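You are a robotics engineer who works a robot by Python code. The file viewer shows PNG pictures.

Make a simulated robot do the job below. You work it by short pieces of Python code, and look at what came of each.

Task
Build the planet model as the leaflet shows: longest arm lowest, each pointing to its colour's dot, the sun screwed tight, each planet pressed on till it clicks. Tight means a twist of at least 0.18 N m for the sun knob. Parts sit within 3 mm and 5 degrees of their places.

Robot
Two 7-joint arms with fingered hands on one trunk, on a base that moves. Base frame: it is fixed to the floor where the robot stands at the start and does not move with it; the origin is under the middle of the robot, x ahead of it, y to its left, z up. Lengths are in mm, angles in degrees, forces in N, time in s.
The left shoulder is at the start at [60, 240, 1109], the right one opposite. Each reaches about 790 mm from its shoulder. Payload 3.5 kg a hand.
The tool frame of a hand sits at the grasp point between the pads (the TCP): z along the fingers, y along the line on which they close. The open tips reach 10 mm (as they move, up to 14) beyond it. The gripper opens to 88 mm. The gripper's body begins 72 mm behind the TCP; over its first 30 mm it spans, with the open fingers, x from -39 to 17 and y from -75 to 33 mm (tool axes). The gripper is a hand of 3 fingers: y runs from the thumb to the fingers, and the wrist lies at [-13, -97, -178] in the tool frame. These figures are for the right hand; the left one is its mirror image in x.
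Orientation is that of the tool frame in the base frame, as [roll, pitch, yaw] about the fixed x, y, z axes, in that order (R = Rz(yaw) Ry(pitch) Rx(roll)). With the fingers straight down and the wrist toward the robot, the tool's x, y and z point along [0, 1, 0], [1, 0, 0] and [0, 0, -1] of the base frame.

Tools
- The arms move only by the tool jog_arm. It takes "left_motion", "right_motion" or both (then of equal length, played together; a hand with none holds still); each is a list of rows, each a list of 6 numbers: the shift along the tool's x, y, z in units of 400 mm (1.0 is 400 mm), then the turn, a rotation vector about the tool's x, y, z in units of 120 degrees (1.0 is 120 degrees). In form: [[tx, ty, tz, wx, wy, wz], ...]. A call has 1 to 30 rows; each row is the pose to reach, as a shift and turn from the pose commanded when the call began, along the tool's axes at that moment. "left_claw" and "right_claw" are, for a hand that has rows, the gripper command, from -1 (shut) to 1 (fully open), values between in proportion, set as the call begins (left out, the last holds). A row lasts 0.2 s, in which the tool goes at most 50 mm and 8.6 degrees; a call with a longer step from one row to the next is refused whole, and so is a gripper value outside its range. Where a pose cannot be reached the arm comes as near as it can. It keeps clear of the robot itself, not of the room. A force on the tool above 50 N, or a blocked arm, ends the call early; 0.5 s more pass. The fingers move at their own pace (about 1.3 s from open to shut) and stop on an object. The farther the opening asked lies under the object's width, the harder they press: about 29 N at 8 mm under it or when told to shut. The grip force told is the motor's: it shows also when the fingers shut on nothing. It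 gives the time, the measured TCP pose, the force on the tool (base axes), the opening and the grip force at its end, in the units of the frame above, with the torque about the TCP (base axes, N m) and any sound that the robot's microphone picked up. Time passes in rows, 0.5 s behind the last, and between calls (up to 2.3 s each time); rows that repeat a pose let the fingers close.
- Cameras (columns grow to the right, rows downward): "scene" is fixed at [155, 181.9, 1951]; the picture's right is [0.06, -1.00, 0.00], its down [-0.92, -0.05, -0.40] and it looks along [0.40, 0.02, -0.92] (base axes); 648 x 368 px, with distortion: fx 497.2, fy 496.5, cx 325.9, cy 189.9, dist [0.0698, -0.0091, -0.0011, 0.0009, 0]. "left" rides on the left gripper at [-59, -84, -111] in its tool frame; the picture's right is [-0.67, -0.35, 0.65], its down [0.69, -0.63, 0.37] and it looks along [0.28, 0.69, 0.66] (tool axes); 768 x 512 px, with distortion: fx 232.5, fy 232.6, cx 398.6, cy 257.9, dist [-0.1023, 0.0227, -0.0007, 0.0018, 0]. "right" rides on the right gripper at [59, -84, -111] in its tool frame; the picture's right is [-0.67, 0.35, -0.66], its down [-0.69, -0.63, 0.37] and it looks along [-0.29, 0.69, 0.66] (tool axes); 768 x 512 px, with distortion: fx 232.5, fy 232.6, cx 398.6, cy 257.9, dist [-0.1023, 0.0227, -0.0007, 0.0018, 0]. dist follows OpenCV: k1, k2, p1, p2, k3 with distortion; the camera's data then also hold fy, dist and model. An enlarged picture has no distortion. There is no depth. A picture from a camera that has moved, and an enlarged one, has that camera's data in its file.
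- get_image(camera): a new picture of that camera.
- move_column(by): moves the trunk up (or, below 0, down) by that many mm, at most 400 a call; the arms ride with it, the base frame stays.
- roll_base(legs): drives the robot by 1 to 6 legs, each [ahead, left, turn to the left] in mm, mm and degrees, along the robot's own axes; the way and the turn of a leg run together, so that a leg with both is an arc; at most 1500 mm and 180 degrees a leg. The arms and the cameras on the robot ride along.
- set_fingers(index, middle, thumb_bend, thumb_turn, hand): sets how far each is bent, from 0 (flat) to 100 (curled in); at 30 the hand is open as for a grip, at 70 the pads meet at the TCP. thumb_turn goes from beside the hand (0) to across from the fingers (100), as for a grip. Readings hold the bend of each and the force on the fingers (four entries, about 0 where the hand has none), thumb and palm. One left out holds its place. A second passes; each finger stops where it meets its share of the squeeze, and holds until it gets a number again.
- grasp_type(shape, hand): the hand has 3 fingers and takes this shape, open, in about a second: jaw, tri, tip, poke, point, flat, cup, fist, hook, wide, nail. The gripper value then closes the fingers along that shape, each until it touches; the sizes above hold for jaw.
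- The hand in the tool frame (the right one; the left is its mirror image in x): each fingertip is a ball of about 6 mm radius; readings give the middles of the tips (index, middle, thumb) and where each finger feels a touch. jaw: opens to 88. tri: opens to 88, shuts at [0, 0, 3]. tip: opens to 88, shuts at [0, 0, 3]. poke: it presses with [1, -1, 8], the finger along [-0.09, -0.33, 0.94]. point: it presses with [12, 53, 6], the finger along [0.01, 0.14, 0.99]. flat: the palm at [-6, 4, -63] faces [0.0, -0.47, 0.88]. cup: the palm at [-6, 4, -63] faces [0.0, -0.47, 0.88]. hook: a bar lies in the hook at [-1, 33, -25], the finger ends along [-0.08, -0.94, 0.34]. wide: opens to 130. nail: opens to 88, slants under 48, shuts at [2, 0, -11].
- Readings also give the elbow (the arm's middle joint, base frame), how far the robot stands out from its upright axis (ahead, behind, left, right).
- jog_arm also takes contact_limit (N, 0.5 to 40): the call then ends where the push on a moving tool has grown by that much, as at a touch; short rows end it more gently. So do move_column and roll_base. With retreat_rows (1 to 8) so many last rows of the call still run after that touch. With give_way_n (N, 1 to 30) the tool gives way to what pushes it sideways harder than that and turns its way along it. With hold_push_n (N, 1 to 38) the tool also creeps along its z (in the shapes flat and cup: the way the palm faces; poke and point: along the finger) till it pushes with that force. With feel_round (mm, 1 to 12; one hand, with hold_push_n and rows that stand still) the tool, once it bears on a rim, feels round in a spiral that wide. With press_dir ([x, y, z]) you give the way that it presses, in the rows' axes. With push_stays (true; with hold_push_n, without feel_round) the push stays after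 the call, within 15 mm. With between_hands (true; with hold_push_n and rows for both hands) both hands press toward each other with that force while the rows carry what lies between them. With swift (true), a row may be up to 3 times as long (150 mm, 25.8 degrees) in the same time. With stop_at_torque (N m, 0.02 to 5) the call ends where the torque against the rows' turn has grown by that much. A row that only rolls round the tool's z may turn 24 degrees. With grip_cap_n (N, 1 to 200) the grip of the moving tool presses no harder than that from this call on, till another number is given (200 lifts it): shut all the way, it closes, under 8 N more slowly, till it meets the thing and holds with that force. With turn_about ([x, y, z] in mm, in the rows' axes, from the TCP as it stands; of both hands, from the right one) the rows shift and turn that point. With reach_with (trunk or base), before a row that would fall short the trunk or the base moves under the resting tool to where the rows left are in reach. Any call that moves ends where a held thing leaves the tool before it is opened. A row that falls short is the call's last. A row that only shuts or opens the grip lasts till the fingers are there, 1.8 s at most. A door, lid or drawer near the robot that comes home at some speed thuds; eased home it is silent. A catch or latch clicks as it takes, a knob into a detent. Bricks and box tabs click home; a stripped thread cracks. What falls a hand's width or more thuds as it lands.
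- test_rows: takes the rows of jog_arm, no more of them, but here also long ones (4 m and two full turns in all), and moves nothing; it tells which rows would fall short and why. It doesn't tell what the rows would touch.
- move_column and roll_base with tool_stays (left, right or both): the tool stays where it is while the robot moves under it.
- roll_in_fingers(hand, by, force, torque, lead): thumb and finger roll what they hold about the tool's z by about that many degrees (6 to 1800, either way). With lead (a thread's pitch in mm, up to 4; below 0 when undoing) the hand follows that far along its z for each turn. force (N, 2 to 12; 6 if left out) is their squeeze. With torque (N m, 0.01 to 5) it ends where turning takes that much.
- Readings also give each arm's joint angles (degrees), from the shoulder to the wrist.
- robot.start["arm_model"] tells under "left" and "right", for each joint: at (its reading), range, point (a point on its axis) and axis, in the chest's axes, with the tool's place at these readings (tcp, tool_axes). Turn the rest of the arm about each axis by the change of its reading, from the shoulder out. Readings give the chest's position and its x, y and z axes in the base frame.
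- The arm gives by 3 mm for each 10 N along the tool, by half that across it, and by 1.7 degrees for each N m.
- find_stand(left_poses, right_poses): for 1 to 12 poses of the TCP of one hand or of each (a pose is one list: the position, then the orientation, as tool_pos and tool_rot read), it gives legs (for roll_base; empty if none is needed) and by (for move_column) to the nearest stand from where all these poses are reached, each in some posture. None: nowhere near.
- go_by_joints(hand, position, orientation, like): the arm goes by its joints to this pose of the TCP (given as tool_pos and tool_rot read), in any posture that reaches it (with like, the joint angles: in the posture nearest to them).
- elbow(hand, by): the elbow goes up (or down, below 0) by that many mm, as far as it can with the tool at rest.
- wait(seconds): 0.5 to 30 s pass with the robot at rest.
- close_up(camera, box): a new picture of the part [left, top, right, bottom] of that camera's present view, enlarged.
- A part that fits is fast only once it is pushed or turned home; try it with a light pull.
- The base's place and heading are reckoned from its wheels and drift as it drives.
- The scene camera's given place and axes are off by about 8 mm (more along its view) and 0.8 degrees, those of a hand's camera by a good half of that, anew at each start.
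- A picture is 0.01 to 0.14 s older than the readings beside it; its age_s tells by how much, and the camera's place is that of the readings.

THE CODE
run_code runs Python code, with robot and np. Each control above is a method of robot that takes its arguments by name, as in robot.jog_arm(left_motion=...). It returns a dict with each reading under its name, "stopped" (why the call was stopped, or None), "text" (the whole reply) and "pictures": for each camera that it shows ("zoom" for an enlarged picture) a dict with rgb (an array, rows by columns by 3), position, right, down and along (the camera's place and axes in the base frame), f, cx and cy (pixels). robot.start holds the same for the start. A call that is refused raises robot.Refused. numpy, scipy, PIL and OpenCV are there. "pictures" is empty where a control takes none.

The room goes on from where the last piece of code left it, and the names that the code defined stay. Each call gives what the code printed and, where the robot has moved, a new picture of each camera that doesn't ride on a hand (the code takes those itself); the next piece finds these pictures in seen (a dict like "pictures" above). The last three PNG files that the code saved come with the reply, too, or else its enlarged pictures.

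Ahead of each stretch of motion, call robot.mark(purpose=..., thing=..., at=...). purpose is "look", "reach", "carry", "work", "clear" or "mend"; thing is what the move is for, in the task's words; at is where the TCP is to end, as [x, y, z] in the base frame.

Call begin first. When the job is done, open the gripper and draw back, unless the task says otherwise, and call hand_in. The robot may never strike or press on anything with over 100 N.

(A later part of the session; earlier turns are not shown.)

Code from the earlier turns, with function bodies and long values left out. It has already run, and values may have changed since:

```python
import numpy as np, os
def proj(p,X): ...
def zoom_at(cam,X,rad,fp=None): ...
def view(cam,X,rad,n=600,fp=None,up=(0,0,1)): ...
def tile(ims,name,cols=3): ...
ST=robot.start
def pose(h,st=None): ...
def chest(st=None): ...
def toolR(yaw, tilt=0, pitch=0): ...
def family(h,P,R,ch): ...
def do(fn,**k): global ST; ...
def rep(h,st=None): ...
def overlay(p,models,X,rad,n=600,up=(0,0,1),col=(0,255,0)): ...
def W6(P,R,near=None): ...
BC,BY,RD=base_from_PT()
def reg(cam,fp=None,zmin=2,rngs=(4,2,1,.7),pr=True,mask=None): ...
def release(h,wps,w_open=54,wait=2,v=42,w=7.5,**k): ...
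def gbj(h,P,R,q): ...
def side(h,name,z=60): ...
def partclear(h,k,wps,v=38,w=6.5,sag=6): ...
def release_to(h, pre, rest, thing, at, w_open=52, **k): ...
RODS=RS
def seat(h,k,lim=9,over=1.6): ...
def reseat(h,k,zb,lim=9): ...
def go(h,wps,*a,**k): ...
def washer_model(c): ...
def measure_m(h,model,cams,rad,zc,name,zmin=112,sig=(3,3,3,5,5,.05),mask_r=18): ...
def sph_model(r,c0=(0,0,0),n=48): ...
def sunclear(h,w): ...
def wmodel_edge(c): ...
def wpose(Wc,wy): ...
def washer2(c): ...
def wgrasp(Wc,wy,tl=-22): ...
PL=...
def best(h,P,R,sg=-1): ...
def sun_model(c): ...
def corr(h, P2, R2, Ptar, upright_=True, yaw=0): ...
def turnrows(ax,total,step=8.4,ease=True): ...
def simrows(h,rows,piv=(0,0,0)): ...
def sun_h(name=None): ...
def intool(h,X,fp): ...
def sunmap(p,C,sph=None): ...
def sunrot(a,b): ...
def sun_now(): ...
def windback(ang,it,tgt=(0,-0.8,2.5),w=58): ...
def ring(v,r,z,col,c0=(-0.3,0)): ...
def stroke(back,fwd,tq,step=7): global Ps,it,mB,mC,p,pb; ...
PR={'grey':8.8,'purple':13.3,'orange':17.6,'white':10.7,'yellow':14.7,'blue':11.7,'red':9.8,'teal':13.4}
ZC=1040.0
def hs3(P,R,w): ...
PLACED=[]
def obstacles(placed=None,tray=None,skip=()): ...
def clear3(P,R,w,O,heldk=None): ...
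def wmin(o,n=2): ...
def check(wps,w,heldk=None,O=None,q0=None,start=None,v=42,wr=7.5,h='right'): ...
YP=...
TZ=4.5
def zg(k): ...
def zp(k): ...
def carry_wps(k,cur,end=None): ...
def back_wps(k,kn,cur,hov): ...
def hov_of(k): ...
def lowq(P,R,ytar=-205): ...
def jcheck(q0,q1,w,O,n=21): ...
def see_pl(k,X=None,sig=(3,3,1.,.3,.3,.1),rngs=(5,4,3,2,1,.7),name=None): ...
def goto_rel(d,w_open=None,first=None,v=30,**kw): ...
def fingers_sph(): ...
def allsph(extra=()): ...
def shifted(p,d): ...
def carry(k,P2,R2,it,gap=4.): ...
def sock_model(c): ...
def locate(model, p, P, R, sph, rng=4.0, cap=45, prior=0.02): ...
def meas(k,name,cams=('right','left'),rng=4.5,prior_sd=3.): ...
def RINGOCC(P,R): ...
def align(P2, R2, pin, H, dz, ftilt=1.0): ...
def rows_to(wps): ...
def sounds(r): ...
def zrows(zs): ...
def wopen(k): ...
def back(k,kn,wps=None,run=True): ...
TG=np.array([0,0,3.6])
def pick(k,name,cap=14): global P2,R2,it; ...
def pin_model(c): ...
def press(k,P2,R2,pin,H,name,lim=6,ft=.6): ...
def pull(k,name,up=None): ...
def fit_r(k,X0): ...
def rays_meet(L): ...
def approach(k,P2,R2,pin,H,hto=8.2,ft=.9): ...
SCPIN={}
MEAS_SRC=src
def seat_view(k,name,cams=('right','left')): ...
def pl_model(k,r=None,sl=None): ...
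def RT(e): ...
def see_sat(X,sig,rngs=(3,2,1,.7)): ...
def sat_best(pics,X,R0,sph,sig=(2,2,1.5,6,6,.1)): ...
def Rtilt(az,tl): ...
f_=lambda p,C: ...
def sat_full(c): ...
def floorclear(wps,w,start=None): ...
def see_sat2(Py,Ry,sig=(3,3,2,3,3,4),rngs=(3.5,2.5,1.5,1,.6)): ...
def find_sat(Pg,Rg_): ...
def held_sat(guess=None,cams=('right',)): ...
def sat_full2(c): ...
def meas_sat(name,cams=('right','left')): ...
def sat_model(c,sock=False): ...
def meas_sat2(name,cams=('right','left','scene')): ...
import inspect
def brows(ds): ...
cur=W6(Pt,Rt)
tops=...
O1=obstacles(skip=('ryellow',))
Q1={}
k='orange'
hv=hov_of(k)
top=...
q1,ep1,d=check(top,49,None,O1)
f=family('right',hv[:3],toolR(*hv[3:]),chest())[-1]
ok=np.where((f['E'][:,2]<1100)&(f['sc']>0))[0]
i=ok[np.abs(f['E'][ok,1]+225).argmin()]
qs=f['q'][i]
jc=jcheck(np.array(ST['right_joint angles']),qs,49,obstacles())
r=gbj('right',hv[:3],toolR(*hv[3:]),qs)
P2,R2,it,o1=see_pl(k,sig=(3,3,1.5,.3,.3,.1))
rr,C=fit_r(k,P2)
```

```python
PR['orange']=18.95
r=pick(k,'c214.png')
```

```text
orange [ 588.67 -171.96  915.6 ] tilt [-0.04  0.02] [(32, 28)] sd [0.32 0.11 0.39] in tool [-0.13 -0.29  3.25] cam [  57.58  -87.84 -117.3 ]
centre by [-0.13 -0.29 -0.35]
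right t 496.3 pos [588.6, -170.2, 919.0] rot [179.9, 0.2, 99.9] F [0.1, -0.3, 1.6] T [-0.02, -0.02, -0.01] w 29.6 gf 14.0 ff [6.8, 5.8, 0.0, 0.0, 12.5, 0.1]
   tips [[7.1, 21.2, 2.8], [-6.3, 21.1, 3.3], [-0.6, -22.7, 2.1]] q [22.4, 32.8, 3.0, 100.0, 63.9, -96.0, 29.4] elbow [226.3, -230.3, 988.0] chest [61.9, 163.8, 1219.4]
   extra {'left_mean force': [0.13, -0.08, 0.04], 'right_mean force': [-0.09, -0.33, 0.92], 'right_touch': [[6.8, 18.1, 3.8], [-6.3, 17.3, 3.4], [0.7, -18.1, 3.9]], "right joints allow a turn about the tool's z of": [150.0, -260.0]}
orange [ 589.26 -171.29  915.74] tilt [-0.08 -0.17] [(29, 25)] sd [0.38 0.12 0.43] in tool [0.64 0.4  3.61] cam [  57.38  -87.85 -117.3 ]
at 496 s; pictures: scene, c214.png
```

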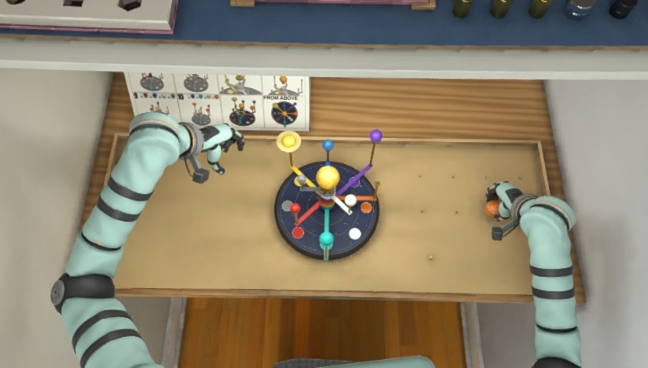

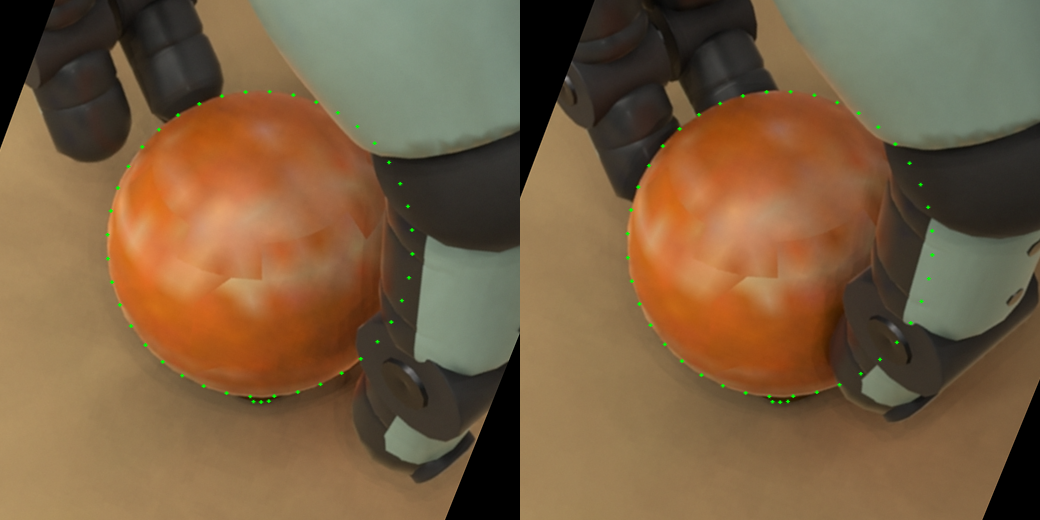

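```python
r=carry(k,P2,R2,it+[0,0,1.5],gap=4.5)
X=np.r_[RODS[k][:2],ZC+12]
tile([view('right',X,30,520),view('left',X,30,520),view('scene',X,40,520)],'c215.png')
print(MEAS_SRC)
```

```text
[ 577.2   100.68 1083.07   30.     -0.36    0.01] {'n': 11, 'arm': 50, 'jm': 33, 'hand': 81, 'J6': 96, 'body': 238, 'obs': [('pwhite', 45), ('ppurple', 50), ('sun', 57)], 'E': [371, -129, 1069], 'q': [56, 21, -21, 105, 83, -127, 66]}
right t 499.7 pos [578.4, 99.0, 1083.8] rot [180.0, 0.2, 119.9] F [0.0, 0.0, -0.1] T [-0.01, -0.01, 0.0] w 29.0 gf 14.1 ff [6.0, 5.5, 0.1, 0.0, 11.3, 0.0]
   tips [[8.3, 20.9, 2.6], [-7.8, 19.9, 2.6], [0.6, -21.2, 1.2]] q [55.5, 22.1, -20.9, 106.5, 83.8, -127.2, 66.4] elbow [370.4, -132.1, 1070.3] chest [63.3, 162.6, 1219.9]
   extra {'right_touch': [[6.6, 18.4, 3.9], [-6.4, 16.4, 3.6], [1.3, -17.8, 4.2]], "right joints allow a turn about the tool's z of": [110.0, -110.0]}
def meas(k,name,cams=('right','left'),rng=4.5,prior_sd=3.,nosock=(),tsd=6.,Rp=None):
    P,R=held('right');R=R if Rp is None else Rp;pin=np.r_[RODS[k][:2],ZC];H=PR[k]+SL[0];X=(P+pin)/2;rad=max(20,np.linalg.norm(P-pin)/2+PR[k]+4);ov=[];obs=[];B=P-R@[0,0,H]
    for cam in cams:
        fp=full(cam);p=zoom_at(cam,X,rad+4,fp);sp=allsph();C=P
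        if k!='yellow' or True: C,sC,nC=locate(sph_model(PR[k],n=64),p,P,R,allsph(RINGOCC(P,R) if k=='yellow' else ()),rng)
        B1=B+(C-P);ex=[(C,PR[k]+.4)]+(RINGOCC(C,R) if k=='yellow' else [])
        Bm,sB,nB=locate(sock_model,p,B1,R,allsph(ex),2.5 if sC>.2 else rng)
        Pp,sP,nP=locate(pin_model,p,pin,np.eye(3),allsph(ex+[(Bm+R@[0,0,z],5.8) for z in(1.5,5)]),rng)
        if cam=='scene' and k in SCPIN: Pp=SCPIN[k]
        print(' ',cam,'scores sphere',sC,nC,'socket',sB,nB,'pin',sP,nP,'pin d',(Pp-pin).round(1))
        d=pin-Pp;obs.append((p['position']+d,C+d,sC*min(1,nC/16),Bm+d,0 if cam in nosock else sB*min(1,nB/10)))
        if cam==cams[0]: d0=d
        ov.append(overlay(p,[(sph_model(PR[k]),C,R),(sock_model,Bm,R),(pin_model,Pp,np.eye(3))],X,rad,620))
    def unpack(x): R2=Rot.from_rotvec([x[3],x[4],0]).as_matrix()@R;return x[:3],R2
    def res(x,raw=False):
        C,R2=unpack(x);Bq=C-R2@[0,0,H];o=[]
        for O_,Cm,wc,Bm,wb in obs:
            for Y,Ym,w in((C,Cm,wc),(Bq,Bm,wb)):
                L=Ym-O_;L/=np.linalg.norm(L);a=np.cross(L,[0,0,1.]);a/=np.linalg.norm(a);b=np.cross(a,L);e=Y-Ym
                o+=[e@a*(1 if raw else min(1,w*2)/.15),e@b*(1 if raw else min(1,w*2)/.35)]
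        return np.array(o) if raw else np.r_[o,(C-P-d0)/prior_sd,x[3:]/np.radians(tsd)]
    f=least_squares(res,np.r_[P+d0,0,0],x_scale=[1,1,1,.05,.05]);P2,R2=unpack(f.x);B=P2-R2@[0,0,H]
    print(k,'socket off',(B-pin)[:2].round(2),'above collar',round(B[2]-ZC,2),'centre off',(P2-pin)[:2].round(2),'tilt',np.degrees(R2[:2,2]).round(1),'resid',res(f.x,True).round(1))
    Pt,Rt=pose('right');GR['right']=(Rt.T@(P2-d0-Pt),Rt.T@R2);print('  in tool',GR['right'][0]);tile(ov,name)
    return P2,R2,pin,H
at 500 s; pictures: scene, c215.png
```

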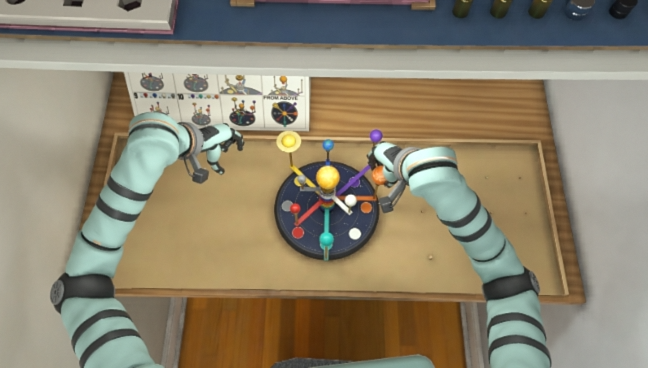

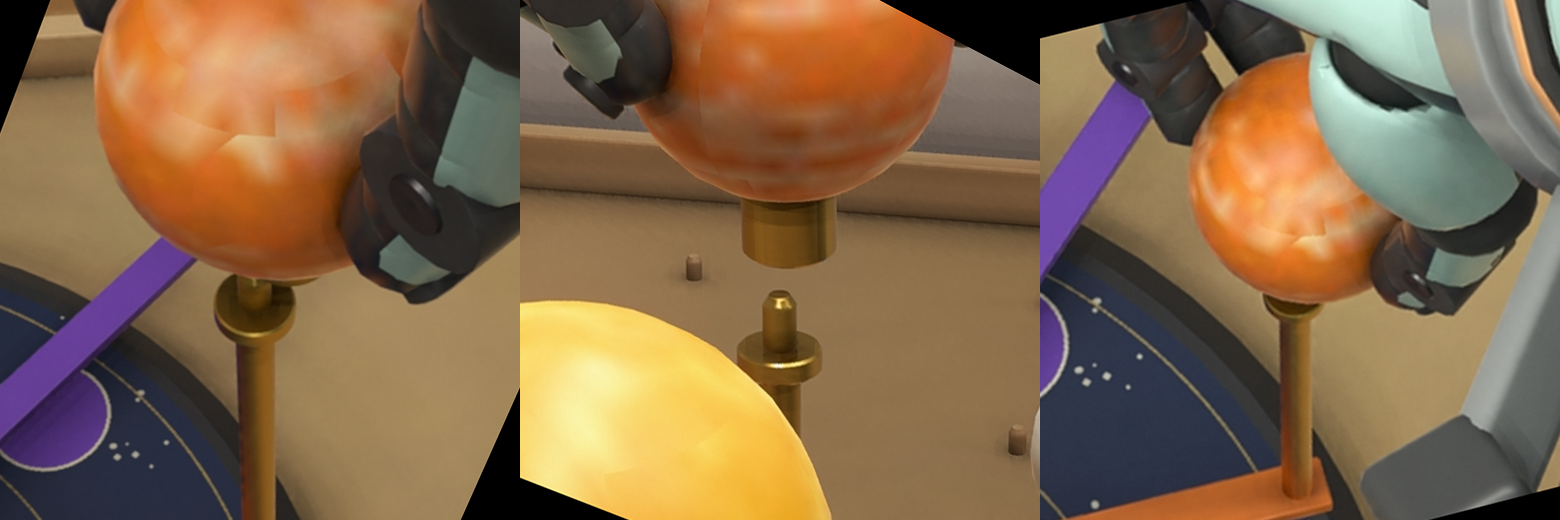

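```python
P2,R2,pin,H=meas(k,'c216.png',nosock=('right',))
```

```text
right scores sphere 0.83 38 socket 0 0 pin 0.7 84 pin d [1.6 0.6 1. ]
  left scores sphere 0.5 54 socket 0.86 29 pin 0.57 66 pin d [ 0.1 -0.3  0.7]
orange socket off [-0.21 -3.52] above collar 10.77 centre off [-0.01 -2.9 ] tilt [0.4 1.3] resid [-0.  -0.1  0.7 -0.2 -0.   0.1 -0.  -0. ]
  in tool [-0.11  0.46  5.05]
at 500 s; pictures: c216.png
```

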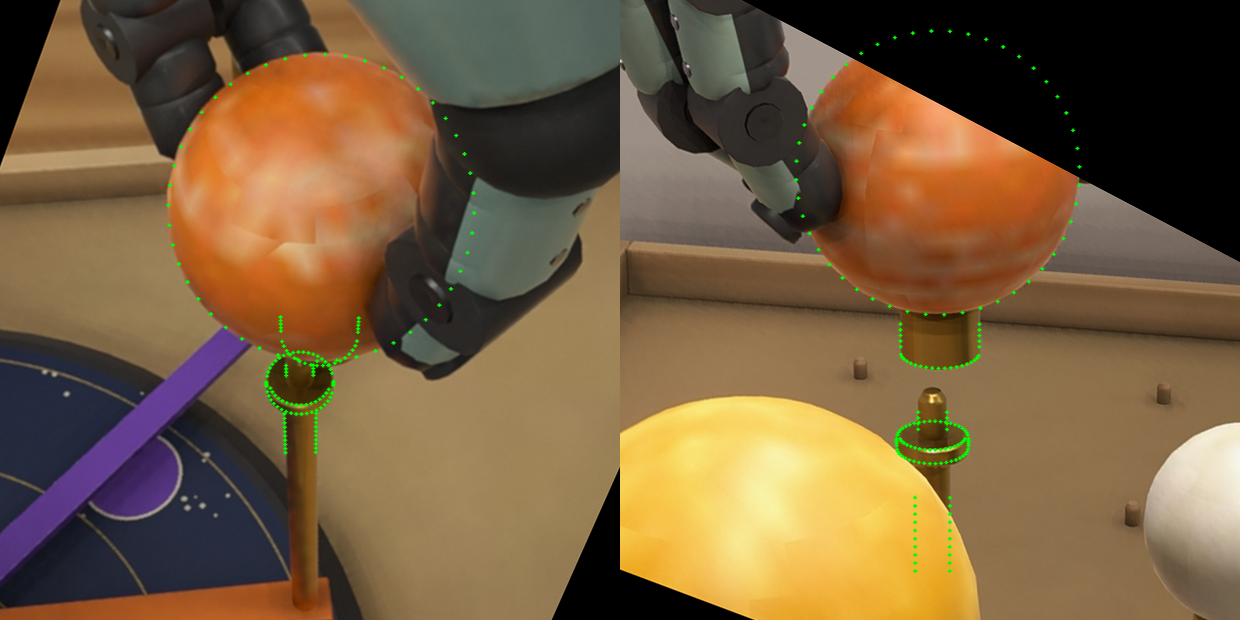

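```python
robot.mark(purpose='carry',thing='orange planet',at=[577.2,102.5,1072.])
r=approach(k,P2,R2,pin,H,hto=8.6,ft=.5)
P2,R2,pin,H=meas(k,'c217a.png',nosock=('right',))
X=np.r_[RODS[k][:2],ZC+5];tile([view('right',X,12,620),view('left',X,12,620)],'c217b.png')
```

```text
right scores sphere 0.91 35 socket 0 0 pin 0.7 78 pin d [1.9 2.  1.1]
  left scores sphere 0.53 54 socket 0.9 29 pin 0.56 66 pin d [ 0.  -0.2  0.5]
orange socket off [-0.75 -0.23] above collar 9.14 centre off [-0.52  0.35] tilt [0.5 1.2] resid [ 0.   0.1  0.2  0.   0.  -0.  -0.  -0. ]
  in tool [0.74 0.87 4.7 ]
at 501 s; pictures: scene, c217a.png, c217b.png
```

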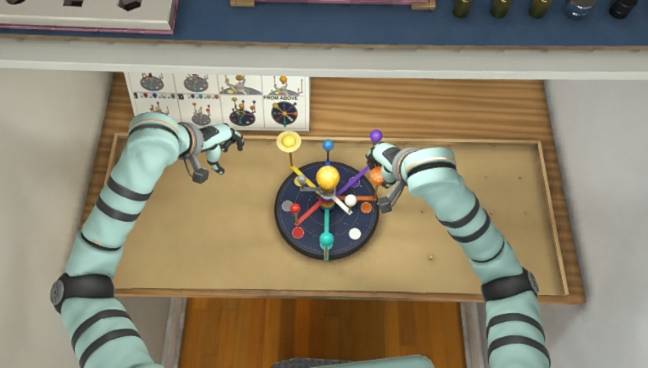

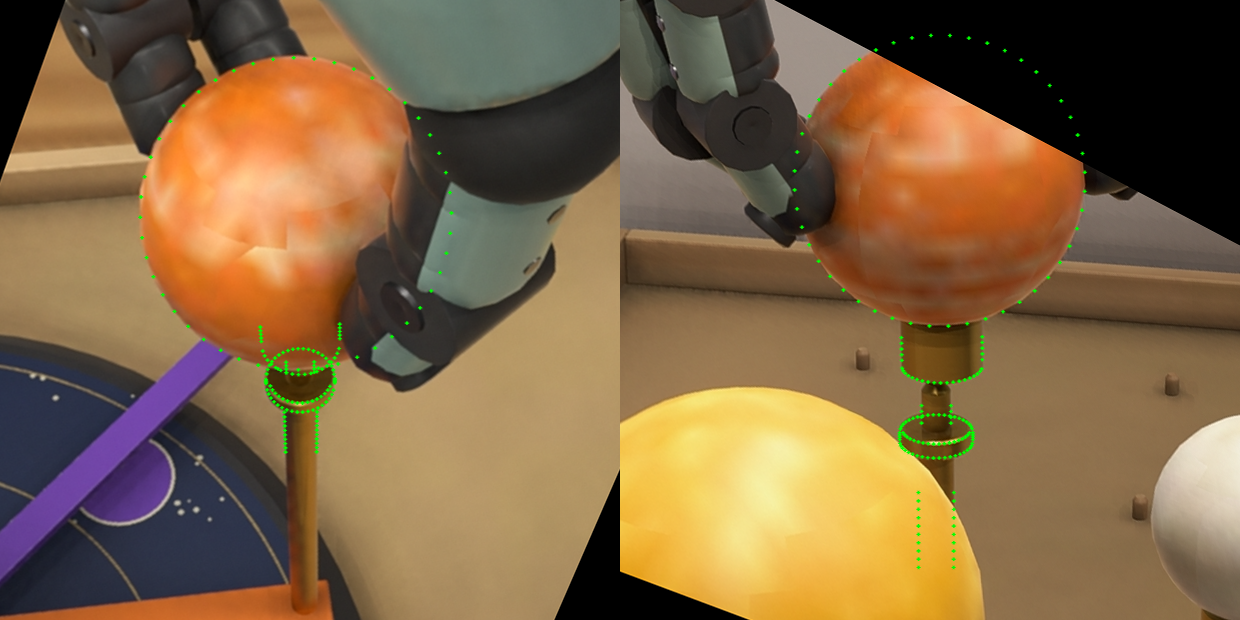

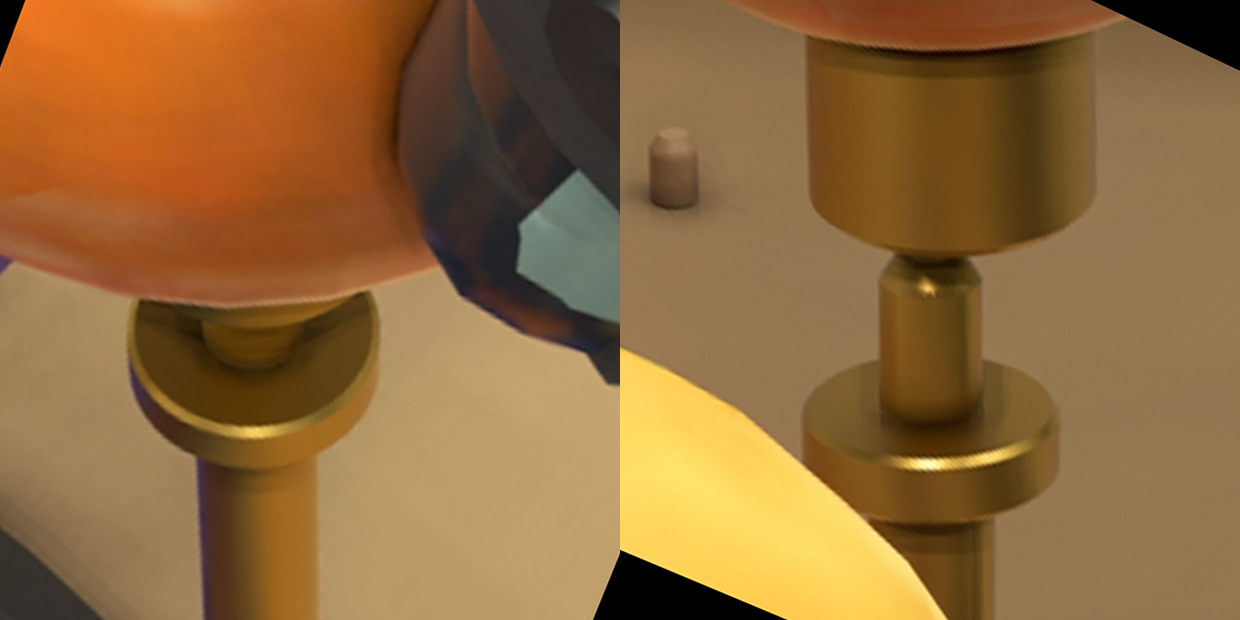

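```python
r=press(k,P2,R2,pin,H,'c218a.png',ft=.3);print(r.get('heard'))
```

```text
right t 502.8 pos [576.9, 103.5, 1072.5] rot [179.1, -0.4, 119.9] F [-0.1, -0.1, 1.1] T [0.01, -0.04, 0.01] w 29.7 gf 13.8 ff [6.2, 7.2, 0.0, 0.0, 12.6, 0.1]
   tips [[7.2, 19.5, 3.0], [-7.8, 19.9, 2.6], [0.1, -22.6, 2.0]] q [53.6, 21.4, -21.1, 106.8, 80.5, -124.2, 64.0] elbow [363.4, -127.7, 1060.5] chest [62.8, 162.5, 1219.9]
   extra {'right_touch': [[6.5, 17.5, 3.9], [-5.7, 17.4, 4.2], [0.8, -18.7, 3.1]], "right joints allow a turn about the tool's z of": [40.0, -110.0], 'heard': 'snap'}
['heard: snap']
snap
at 503 s; pictures: scene, c218a.png
```

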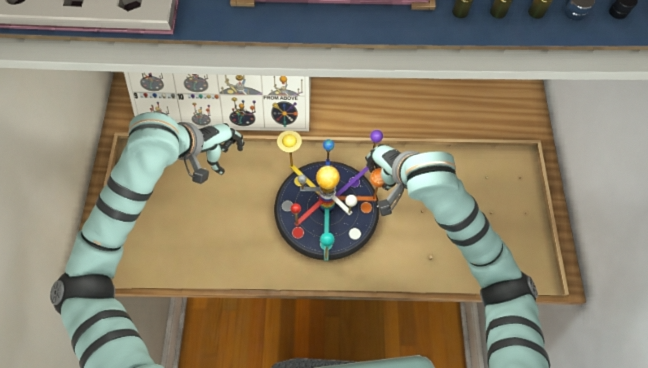

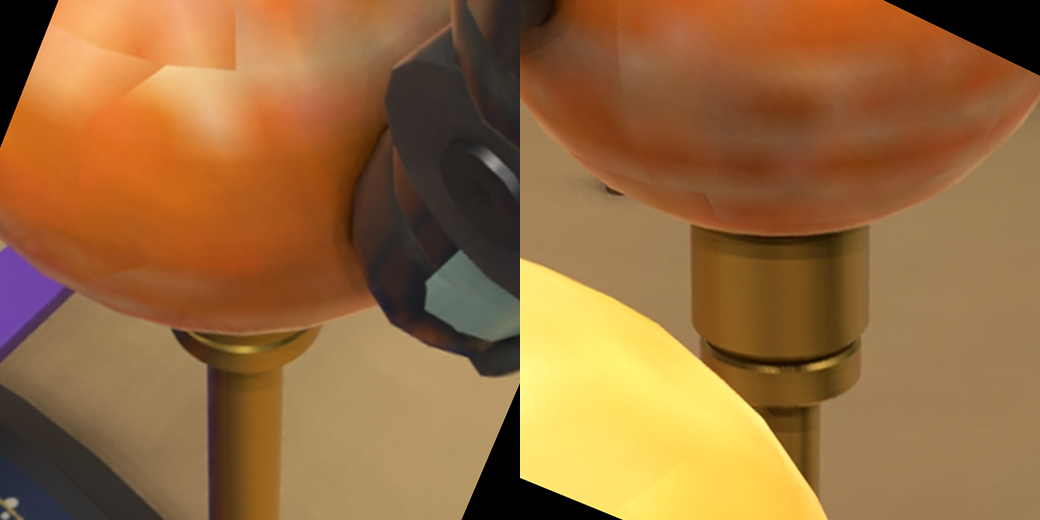

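```python
robot.mark(purpose='work',thing='orange planet: seat it and check with a light pull',at=[577.,103.,1075.])
r=do('jog_arm',right_motion=zrows([-0.7,-0.7,1.2,2.8,2.8,2.8]));rep('right');print(r.get('right_mean force'),sounds(r));seat_view(k,'c219.png')
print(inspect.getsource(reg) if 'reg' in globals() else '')
```

```text
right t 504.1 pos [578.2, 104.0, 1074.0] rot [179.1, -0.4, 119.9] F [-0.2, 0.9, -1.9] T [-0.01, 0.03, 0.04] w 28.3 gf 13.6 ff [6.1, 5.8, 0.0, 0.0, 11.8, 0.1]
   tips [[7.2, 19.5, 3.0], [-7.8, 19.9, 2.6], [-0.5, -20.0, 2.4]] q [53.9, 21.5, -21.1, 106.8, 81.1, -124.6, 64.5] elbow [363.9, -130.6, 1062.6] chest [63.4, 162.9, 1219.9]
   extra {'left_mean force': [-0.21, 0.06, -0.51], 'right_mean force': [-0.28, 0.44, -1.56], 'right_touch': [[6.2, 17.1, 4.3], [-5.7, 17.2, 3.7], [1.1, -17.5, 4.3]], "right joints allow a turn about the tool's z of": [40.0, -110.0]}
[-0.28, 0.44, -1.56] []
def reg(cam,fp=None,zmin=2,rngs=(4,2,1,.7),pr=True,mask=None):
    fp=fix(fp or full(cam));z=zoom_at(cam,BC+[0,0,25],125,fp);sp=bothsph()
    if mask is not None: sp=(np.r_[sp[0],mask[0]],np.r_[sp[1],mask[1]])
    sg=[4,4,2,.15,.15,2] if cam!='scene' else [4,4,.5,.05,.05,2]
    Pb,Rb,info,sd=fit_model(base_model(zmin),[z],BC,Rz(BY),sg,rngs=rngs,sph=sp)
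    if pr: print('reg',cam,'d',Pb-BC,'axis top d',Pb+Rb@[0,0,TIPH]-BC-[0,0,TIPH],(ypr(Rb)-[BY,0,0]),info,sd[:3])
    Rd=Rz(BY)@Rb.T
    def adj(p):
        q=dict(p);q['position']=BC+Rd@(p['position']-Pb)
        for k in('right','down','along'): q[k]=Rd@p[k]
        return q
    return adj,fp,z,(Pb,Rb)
at 504 s; pictures: scene, c219.png
```

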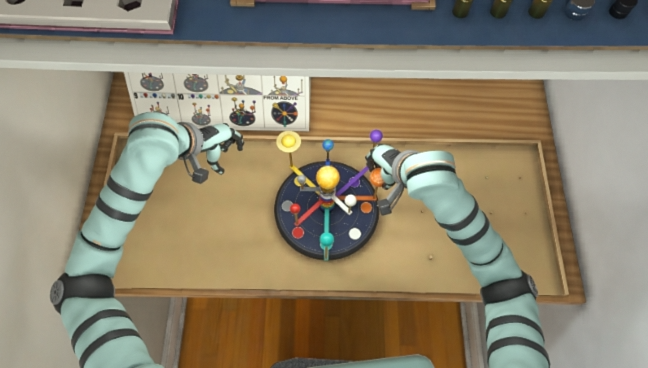

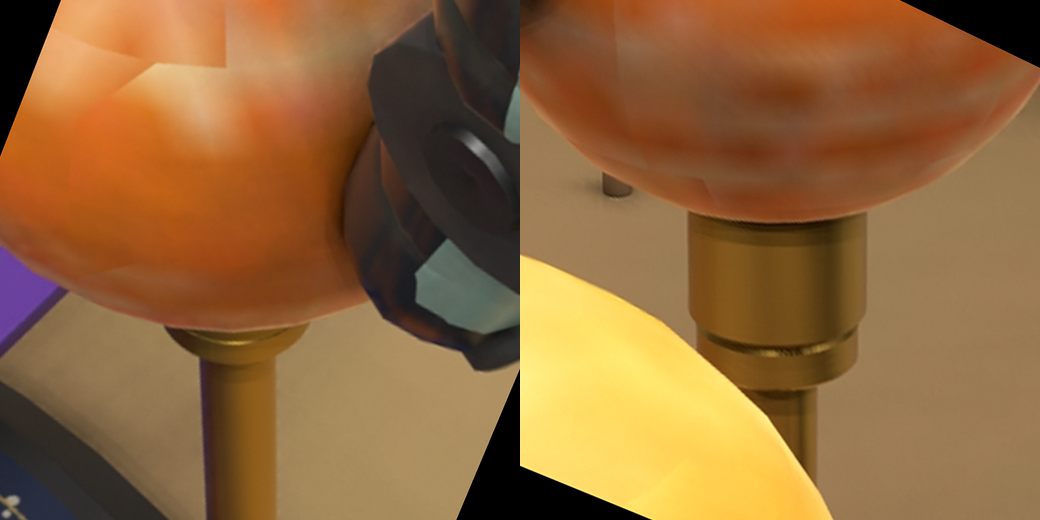

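```python
if 'orange' not in PLACED: PLACED.append('orange')
def survey(name,cams=('left','right','scene'),ks=None):
    RES={};ov=[]
    for cam in cams:
        adj,fp,z,_=reg(cam)
        for c in (ks or PLACED)+['sun']:
            C0=np.r_[RODS[c][:2],ZC+8+PR[c]] if c!='sun' else np.r_[BC[:2],1067.4];r_=PR.get(c,23.)
            uv=proj(fp,C0[None])[0];Hh,Ww=fp['rgb'].shape[:2]
            if not(8<uv[0]<Ww-8 and 8<uv[1]<Hh-8): continue
            try: p=adj(zoom_at(cam,C0,r_+14,fp))
            except Exception as e: print(cam,c,'skip',e);continue
            ex=[(np.r_[RODS[o][:2],ZC+8+PR[o]],PR[o]+.5) for o in PLACED if o!=c]
            if c=='yellow': ex+=RINGOCC(C0,np.eye(3))
            sp=allsph(ex)
            if c=='sun':
                m=np.linalg.norm(sp[0]-C0,axis=1)>2;sp=(sp[0][m],sp[1][m])
            C,s,n=locate(sph_model(r_,n=64),p,C0,np.eye(3),sp,4.5)
            RES.setdefault(c,[]).append((cam,p['position'],C,s,n,C0))
            ov.append(overlay(p,[(sph_model(r_),C,np.eye(3))],C0,r_+12,260))
            print('  ',cam,c,(C-C0).round(1),s,n)
    tile(ov,name,cols=6);return RES
RES=survey('c220.png')
```

```text
reg left d [-0.64 -0.57  0.12] axis top d [-0.78 -0.6   0.12] [-0.12 -0.06 -0.01] [(150, 117)] [0.13 0.26 0.38]
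   left red [0. 0. 0.] 0 0
   left blue [0. 0. 0.] 0 0
   left white [0. 0. 0.] 0 0
   left grey [0. 0. 0.] 0 0
   left purple [0. 0. 0.] 0 0
   left yellow [0. 0. 0.] 0 0
   left orange [0. 0. 0.] 0 0
   left sun [-0.4 -0.1 -0.1] 0.87 64
reg right d [-0.27  0.59  0.81] axis top d [-0.29  0.53  0.81] [-0.18 -0.01 -0.03] [(145, 119)] [0.14 0.15 0.36]
   right red [0. 0. 0.] 0 0
   right blue [0. 0. 0.] 0 0
   right white [0. 0. 0.] 0 0
   right grey [0. 0. 0.] 0 0
   right purple [0. 0. 0.] 0 0
   right yellow [0. 0. 0.] 0 0
   right orange [0. 0. 0.] 0 0
   right sun [0.1 0.1 0.2] 0.85 64
reg scene d [-0.22 -0.01  0.01] axis top d [-0.22 -0.02  0.01] [-0.08 -0.   -0.  ] [(145, 113)] [0.24 0.14 0.48]
   scene red [0. 0. 0.] 0 0
   scene blue [0. 0. 0.] 0 0
   scene white [0. 0. 0.] 0 0
   scene grey [0. 0. 0.] 0 0
   scene purple [0. 0. 0.] 0 0
   scene teal [0. 0. 0.] 0 0
   scene yellow [0. 0. 0.] 0 0
   scene orange [0. 0. 0.] 0 0
   scene sun [-0.3 -0.5 -0.1] 0.98 64
at 504 s; pictures: c220.png
```

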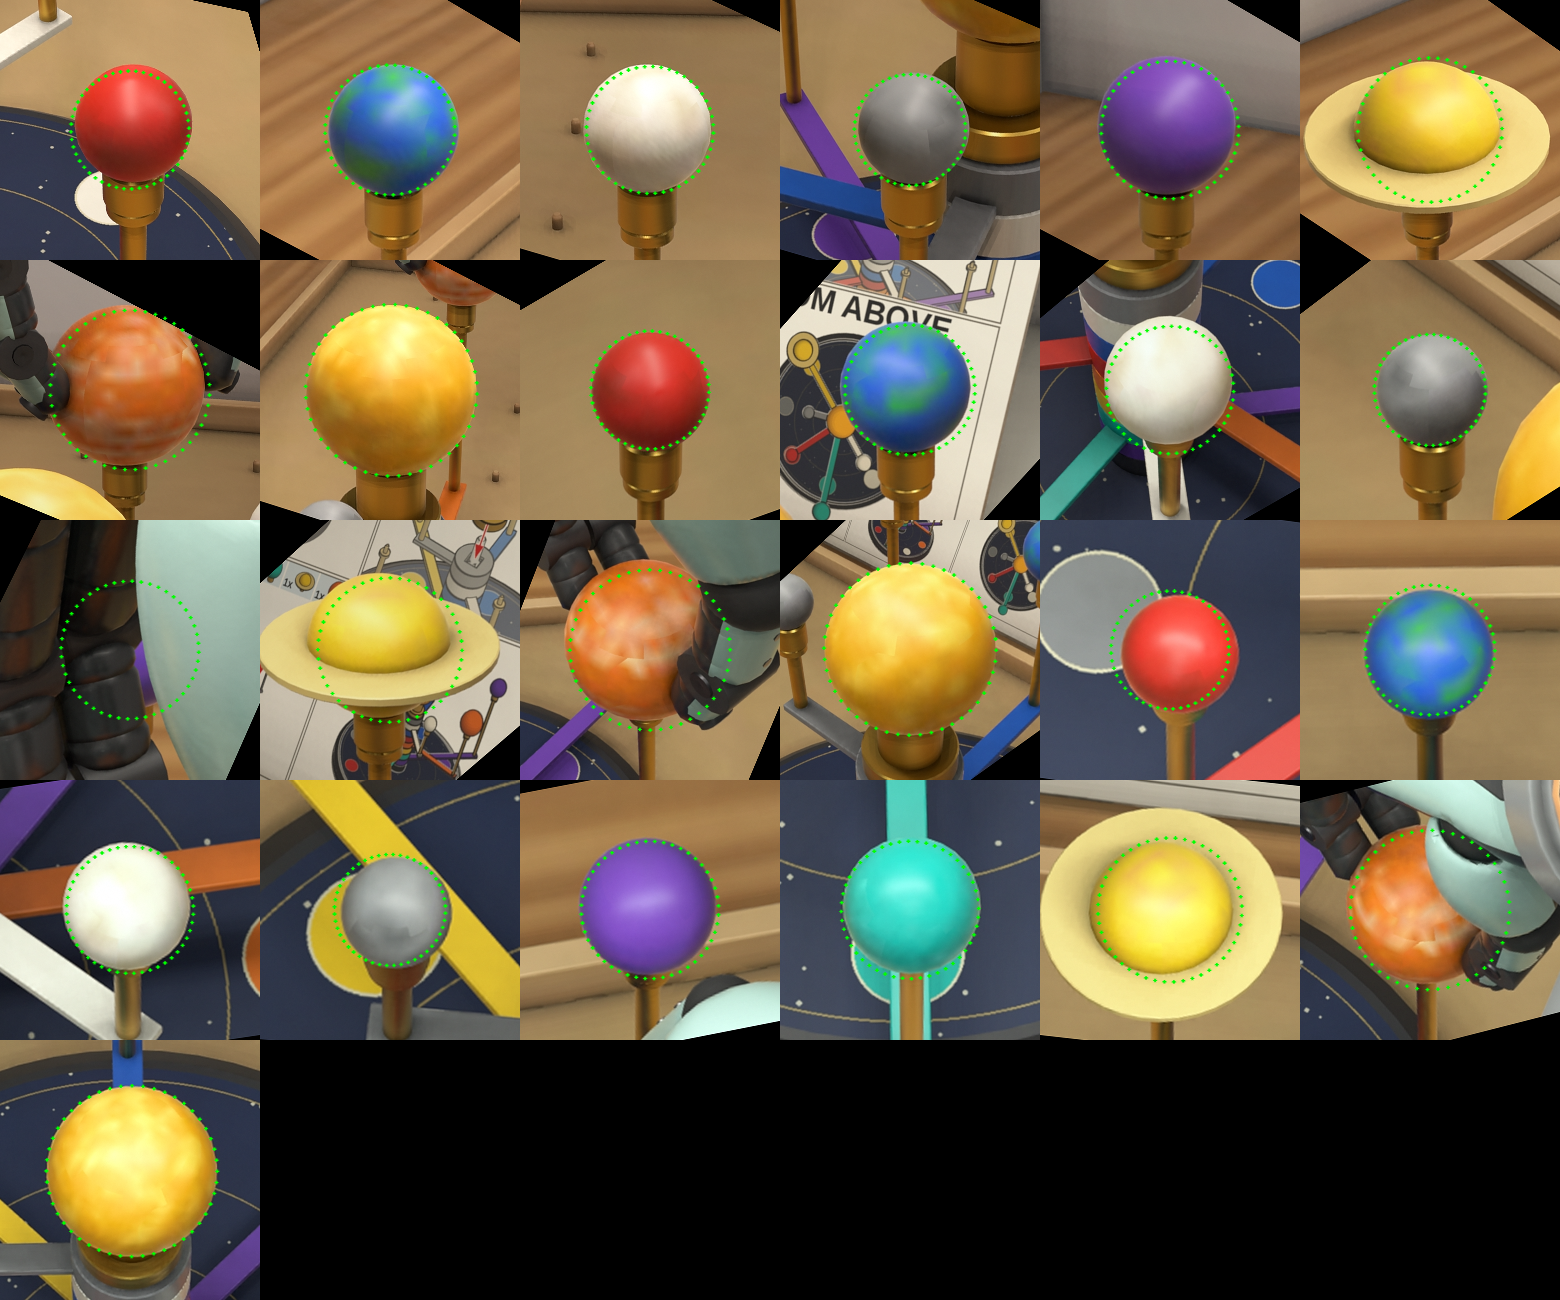

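```python
def survey(name,cams=('left','right','scene'),ks=None,skip=()):
    RES={};ov=[]
    for cam in cams:
        adj,fp,z,_=reg(cam)
        for c in (ks or PLACED)+['sun']:
            if (cam,c) in skip: continue
            C0=np.r_[RODS[c][:2],ZC+8+PR[c]] if c!='sun' else np.r_[BC[:2],1067.4];r_=PR.get(c,23.)
            uv=proj(fp,C0[None])[0];Hh,Ww=fp['rgb'].shape[:2]
            if not(8<uv[0]<Ww-8 and 8<uv[1]<Hh-8): continue
            p=adj(zoom_at(cam,C0,r_+14,fp))
            sp=allsph();m=np.linalg.norm(sp[0]-C0,axis=1)>3;sp=(sp[0][m],sp[1][m])
            if c=='yellow':
                ex=RINGOCC(C0,np.eye(3));sp=(np.r_[sp[0],[e[0] for e in ex]],np.r_[sp[1],[e[1] for e in ex]])
            C,s,n=locate(sph_model(r_,n=64),p,C0,np.eye(3),sp,4.5)
            RES.setdefault(c,[]).append((cam,p['position'],C,s,n,C0))
            ov.append(overlay(p,[(sph_model(r_),C,np.eye(3))],C0,r_+12,260))
    for c,L in RES.items():
        G=[l for l in L if l[3]>.3 and l[4]>12];C0=L[0][5];txt=' '.join('%s%s %.2f'%(l[0],(l[2]-C0).round(1),l[3]) for l in L)
        if len(G)>1:
            Y,res=rays_meet([(l[1],l[2]) for l in G]);d=Y-C0;u=np.r_[C0[:2]-BC[:2],0];u/=max(np.linalg.norm(u),1e-6)
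            print(c,'off',d.round(1),'|d| %.1f'%np.linalg.norm(d),'radial %.1f tang %.1f'%(d@u,d@np.cross([0,0,1.],u)),res,'|',txt)
        else: print(c,'one view |',txt)
    tile(ov,name,cols=6);return RES
RES=survey('c221.png',skip=(('right','purple'),))
```

```text
reg left d [-0.65 -0.57  0.12] axis top d [-0.8  -0.6   0.12] [-0.12 -0.07 -0.01] [(149, 119)] [0.13 0.26 0.39]
reg right d [-0.3   0.61  0.82] axis top d [-0.37  0.6   0.82] [-0.19 -0.03 -0.01] [(147, 121)] [0.14 0.16 0.37]
reg scene d [-0.22  0.    0.01] axis top d [-0.22 -0.    0.01] [-0.08 -0.   -0.  ] [(143, 115)] [0.24 0.14 0.48]
red off [-0.4 -1.5  0.6] |d| 1.7 radial -0.8 tang 1.4 [0.3, 0.4, 0.4] | left[-0.5 -0.8  0.9] 0.98 right[ 0.2 -0.2 -0.1] 0.95 scene[-0.2 -1.8 -0.2] 0.95
blue off [-1.1  0.4  0.7] |d| 1.4 radial -1.1 tang 0.4 [0.2, 0.3, 0.3] | left[-0.5 -0.3 -0. ] 0.99 right[-0.2  0.9  0.4] 0.96 scene[-0.7  0.2 -0.4] 0.95
white off [0.6 0.9 0.8] |d| 1.3 radial -1.1 tang -0.1 [0.2, 0.5, 0.3] | left[ 0.5 -0.   0.1] 0.91 right[1.  1.1 0.8] 1.00 scene[0.6 0.6 0.2] 1.00
grey off [-0.2 -0.9  0.2] |d| 0.9 radial -0.9 tang 0.2 [0.3, 0.4, 0.4] | left[-0.4 -0.4  0.2] 0.97 right[ 0.4 -0.2  0. ] 0.94 scene[-0.3 -1.1 -0.2] 0.95
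purple off [0.4 0.5 1. ] |d| 1.2 radial -0.0 tang 0.7 [0.1, 0.1] | left[0.8 0.1 0.8] 0.92 scene[0.7 0.5 0.4] 0.94
yellow off [-1.5  1.8  0.6] |d| 2.4 radial 0.3 tang 2.3 [0.2, 0.3, 0.3] | left[-0.   0.8 -0.8] 0.90 right[-1.2  1.8  0.9] 0.85 scene[-1.2  1.7 -0.5] 0.69
orange off [1.3 0.8 1.6] |d| 2.2 radial -0.7 tang 1.4 [0.2, 0.5, 0.3] | left[ 1.4 -0.1  1. ] 0.75 right[1.9 1.  1.6] 0.91 scene[1.5 0.4 0.7] 0.70
sun off [-0.2 -0.3  0.1] |d| 0.4 radial 0.0 tang 0.0 [0.3, 0.4, 0.3] | left[-0.3 -0.1 -0.1] 0.86 right[ 0.2 -0.   0.2] 0.84 scene[-0.3 -0.5 -0.1] 0.98
teal one view | scene[ 0.9 -0.3  0.3] 0.82
at 504 s; pictures: c221.png
```

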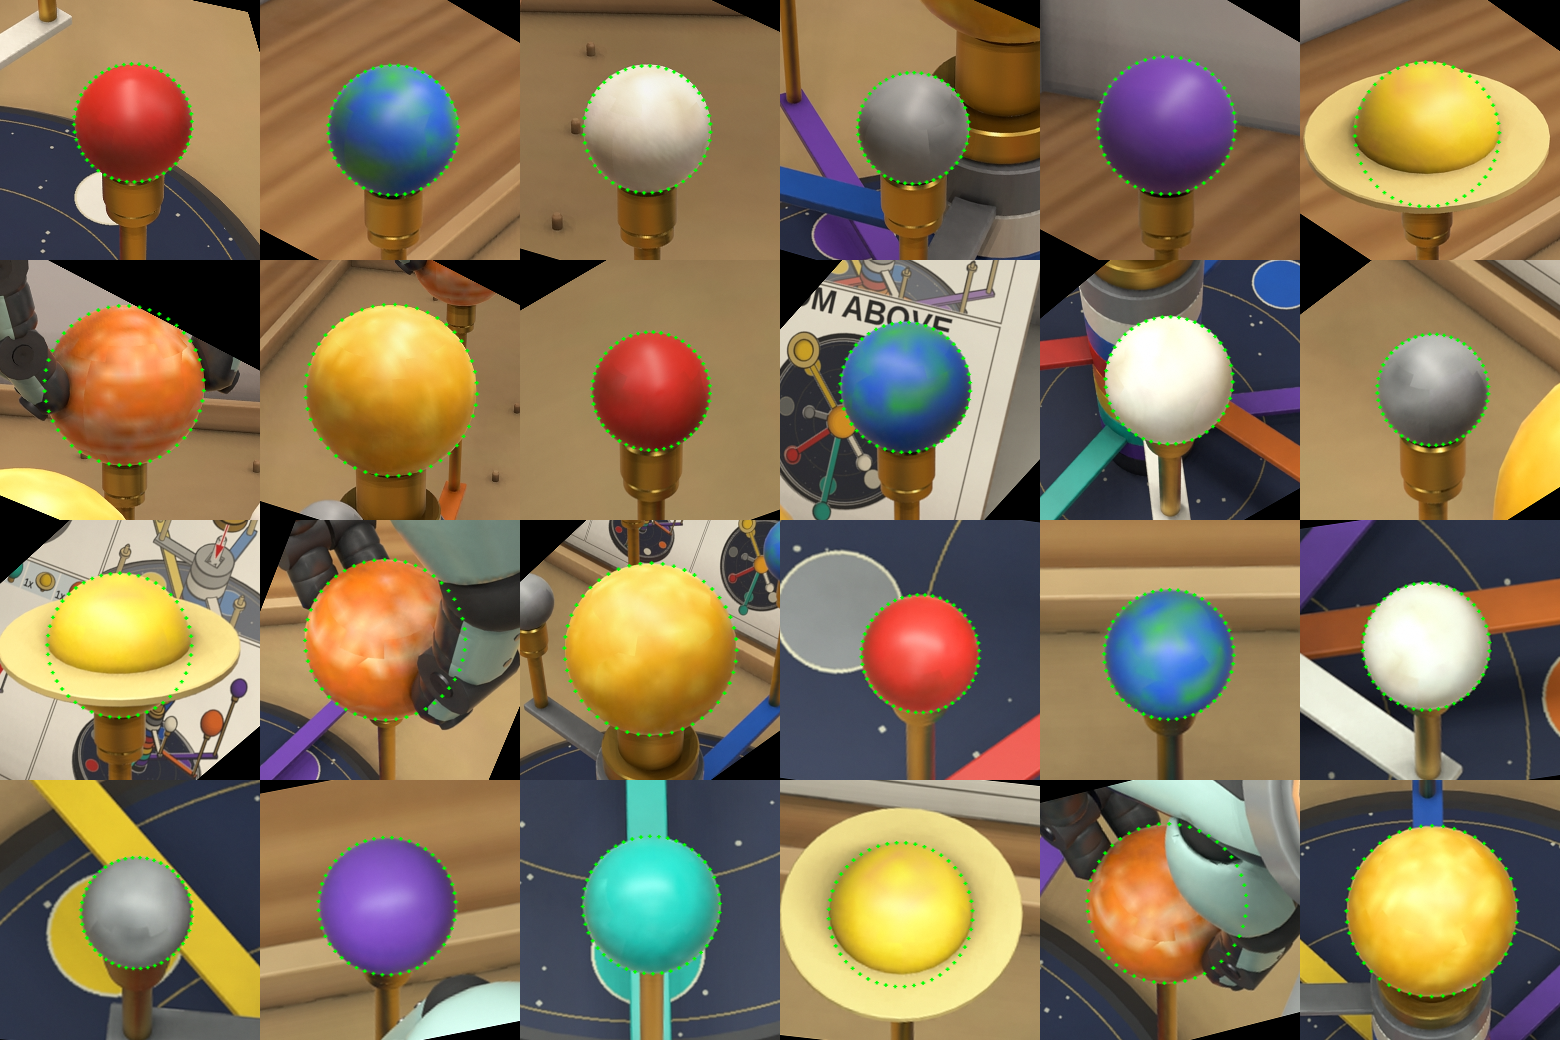

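```python
print({c:(SCPIN[c]-np.r_[RODS[c][:2],ZC]).round(1) for c in SCPIN})
Pt,Rt=pose('right');cur=W6(Pt,Rt);print(cur)
Oall=obstacles(tray=[],skip=('rorange',))
for end in ([560,-10,1105,22,0,0],[575,-20,1100,20,0,0],[540,0,1105,25,0,0]):
    wps=[cur+[0,0,36,0,0,0],np.r_[574,75,1116,28,0,0],np.array(end,float)]
    q,ep,d=check(wps,70,None,Oall);print(end,d,wmin(clear3(ep[0],ep[1],70,Oall),3))
Pl,Rl=pose('left')
X,r_=fingers_sph();X=np.array(X);r_=np.array(r_);m=X[:,1]>330
for n,(C,rr,_) in Oall.items():
    if n in('pyellow','pred','pgrey'): print(n,(np.linalg.norm(X[m]-C,axis=1)-r_[m]-rr).min().round())
```

```text
{'teal': array([ 0. , -0.1,  0. ]), 'yellow': array([-0.6, -0.1, -0.3])}
[ 578.2  104.  1074.    29.9    0.4   -0.9]
[560, -10, 1105, 22, 0, 0] {'n': 6, 'arm': 34, 'jm': 28, 'hand': 61, 'J6': 124, 'body': 279, 'obs': [('porange', 14), ('ppurple', 38), ('sun', 52)], 'E': [345, -212, 1078], 'q': [50, 36, -12, 115, 96, -133, 73]} [('porange', 71), ('ppurple', 109), ('rpurple', 126)]
[575, -20, 1100, 20, 0, 0] {'n': 6, 'arm': 34, 'jm': 31, 'hand': 61, 'J6': 124, 'body': 279, 'obs': [('porange', 14), ('ppurple', 39), ('sun', 53)], 'E': [345, -209, 1075], 'q': [49, 35, -11, 112, 93, -132, 70]} [('porange', 84), ('ppurple', 107), ('rpurple', 124)]
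[540, 0, 1105, 25, 0, 0] {'n': 6, 'arm': 34, 'jm': 24, 'hand': 61, 'J6': 124, 'body': 279, 'obs': [('porange', 14), ('ppurple', 38), ('sun', 52)], 'E': [342, -217, 1078], 'q': [49, 37, -13, 119, 100, -134, 75]} [('porange', 59), ('ppurple', 114), ('pwhite', 127)]
Traceback (most recent call last):
  File "code255", line 10, in <module>
    if n in('pyellow','pred','pgrey'): print(n,(np.linalg.norm(X[m]-C,axis=1)-r_[m]-rr).min().round())
                                               ~~~~~~~~~~~~~~~~~~~~~~~~~~~~~~~~~~~~~~~~~~~~^^
ValueError: zero-size array to reduction operation minimum which has no identity
at 504 s; pictures: none, as the robot has not moved
```

```python
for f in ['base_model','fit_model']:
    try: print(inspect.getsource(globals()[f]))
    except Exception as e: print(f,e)
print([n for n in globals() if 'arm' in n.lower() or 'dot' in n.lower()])
ims=[]
for cam in('left','right','scene'):
    adj,fp,z,_=reg(cam)
    pin_=np.r_[RODS['yellow'][:2],ZC];p=adj(zoom_at(cam,pin_-[0,0,35],70,fp))
    ex=RINGOCC(pin_+[0,0,22.9],np.eye(3))+[(pin_+[0,0,z_],5.8) for z_ in(2.5,5)]
    Pp,s,n=locate(pin_model,p,pin_,np.eye(3),allsph(ex),4.5);print(cam,'pin',(Pp-pin_).round(1),s,n)
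    ims.append(overlay(p,[(pin_model,pin_,np.eye(3)),(pin_model,pin_-[0,0,70],np.eye(3))],pin_-[0,0,45],65,520))
tile(ims,'c222.png')
```

```text
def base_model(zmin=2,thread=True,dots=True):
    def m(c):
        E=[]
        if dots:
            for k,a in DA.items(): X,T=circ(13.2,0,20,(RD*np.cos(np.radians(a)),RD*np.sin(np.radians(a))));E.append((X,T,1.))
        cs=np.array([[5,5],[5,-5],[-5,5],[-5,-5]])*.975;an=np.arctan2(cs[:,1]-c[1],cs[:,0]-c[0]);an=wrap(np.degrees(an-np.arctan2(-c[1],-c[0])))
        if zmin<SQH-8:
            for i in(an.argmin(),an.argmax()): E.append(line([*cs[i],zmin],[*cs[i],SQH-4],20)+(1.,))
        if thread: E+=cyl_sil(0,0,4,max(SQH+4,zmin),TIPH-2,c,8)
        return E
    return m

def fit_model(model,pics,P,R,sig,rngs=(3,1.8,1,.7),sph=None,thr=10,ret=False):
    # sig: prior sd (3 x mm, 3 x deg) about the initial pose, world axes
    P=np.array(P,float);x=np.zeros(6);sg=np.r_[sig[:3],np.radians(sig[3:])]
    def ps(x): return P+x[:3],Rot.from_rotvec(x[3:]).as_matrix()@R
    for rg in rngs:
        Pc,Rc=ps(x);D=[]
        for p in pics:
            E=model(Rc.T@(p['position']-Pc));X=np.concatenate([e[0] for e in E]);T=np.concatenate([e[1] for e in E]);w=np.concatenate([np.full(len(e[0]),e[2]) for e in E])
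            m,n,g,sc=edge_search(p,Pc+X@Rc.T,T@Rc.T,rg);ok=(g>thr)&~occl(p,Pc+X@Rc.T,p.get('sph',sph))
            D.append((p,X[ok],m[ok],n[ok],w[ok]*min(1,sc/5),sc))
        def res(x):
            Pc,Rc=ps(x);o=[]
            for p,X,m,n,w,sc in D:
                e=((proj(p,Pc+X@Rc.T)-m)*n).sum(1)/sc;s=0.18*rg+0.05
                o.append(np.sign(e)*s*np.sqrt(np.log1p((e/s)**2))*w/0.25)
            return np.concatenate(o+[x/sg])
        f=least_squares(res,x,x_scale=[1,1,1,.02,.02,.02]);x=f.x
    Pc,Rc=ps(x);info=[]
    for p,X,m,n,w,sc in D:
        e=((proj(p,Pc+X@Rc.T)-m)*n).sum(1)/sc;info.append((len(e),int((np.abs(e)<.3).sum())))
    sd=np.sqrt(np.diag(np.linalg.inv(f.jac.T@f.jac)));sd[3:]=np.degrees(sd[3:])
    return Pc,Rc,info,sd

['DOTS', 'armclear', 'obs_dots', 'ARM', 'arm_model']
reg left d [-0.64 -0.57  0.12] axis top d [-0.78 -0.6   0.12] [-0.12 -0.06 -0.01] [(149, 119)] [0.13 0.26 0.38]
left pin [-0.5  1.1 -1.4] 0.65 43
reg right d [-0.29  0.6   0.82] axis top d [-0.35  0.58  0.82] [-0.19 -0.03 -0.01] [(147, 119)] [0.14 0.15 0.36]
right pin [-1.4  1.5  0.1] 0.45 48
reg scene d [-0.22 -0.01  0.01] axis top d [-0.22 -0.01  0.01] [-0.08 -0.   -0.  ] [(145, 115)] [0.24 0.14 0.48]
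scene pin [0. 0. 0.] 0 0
at 504 s; pictures: c222.png
```

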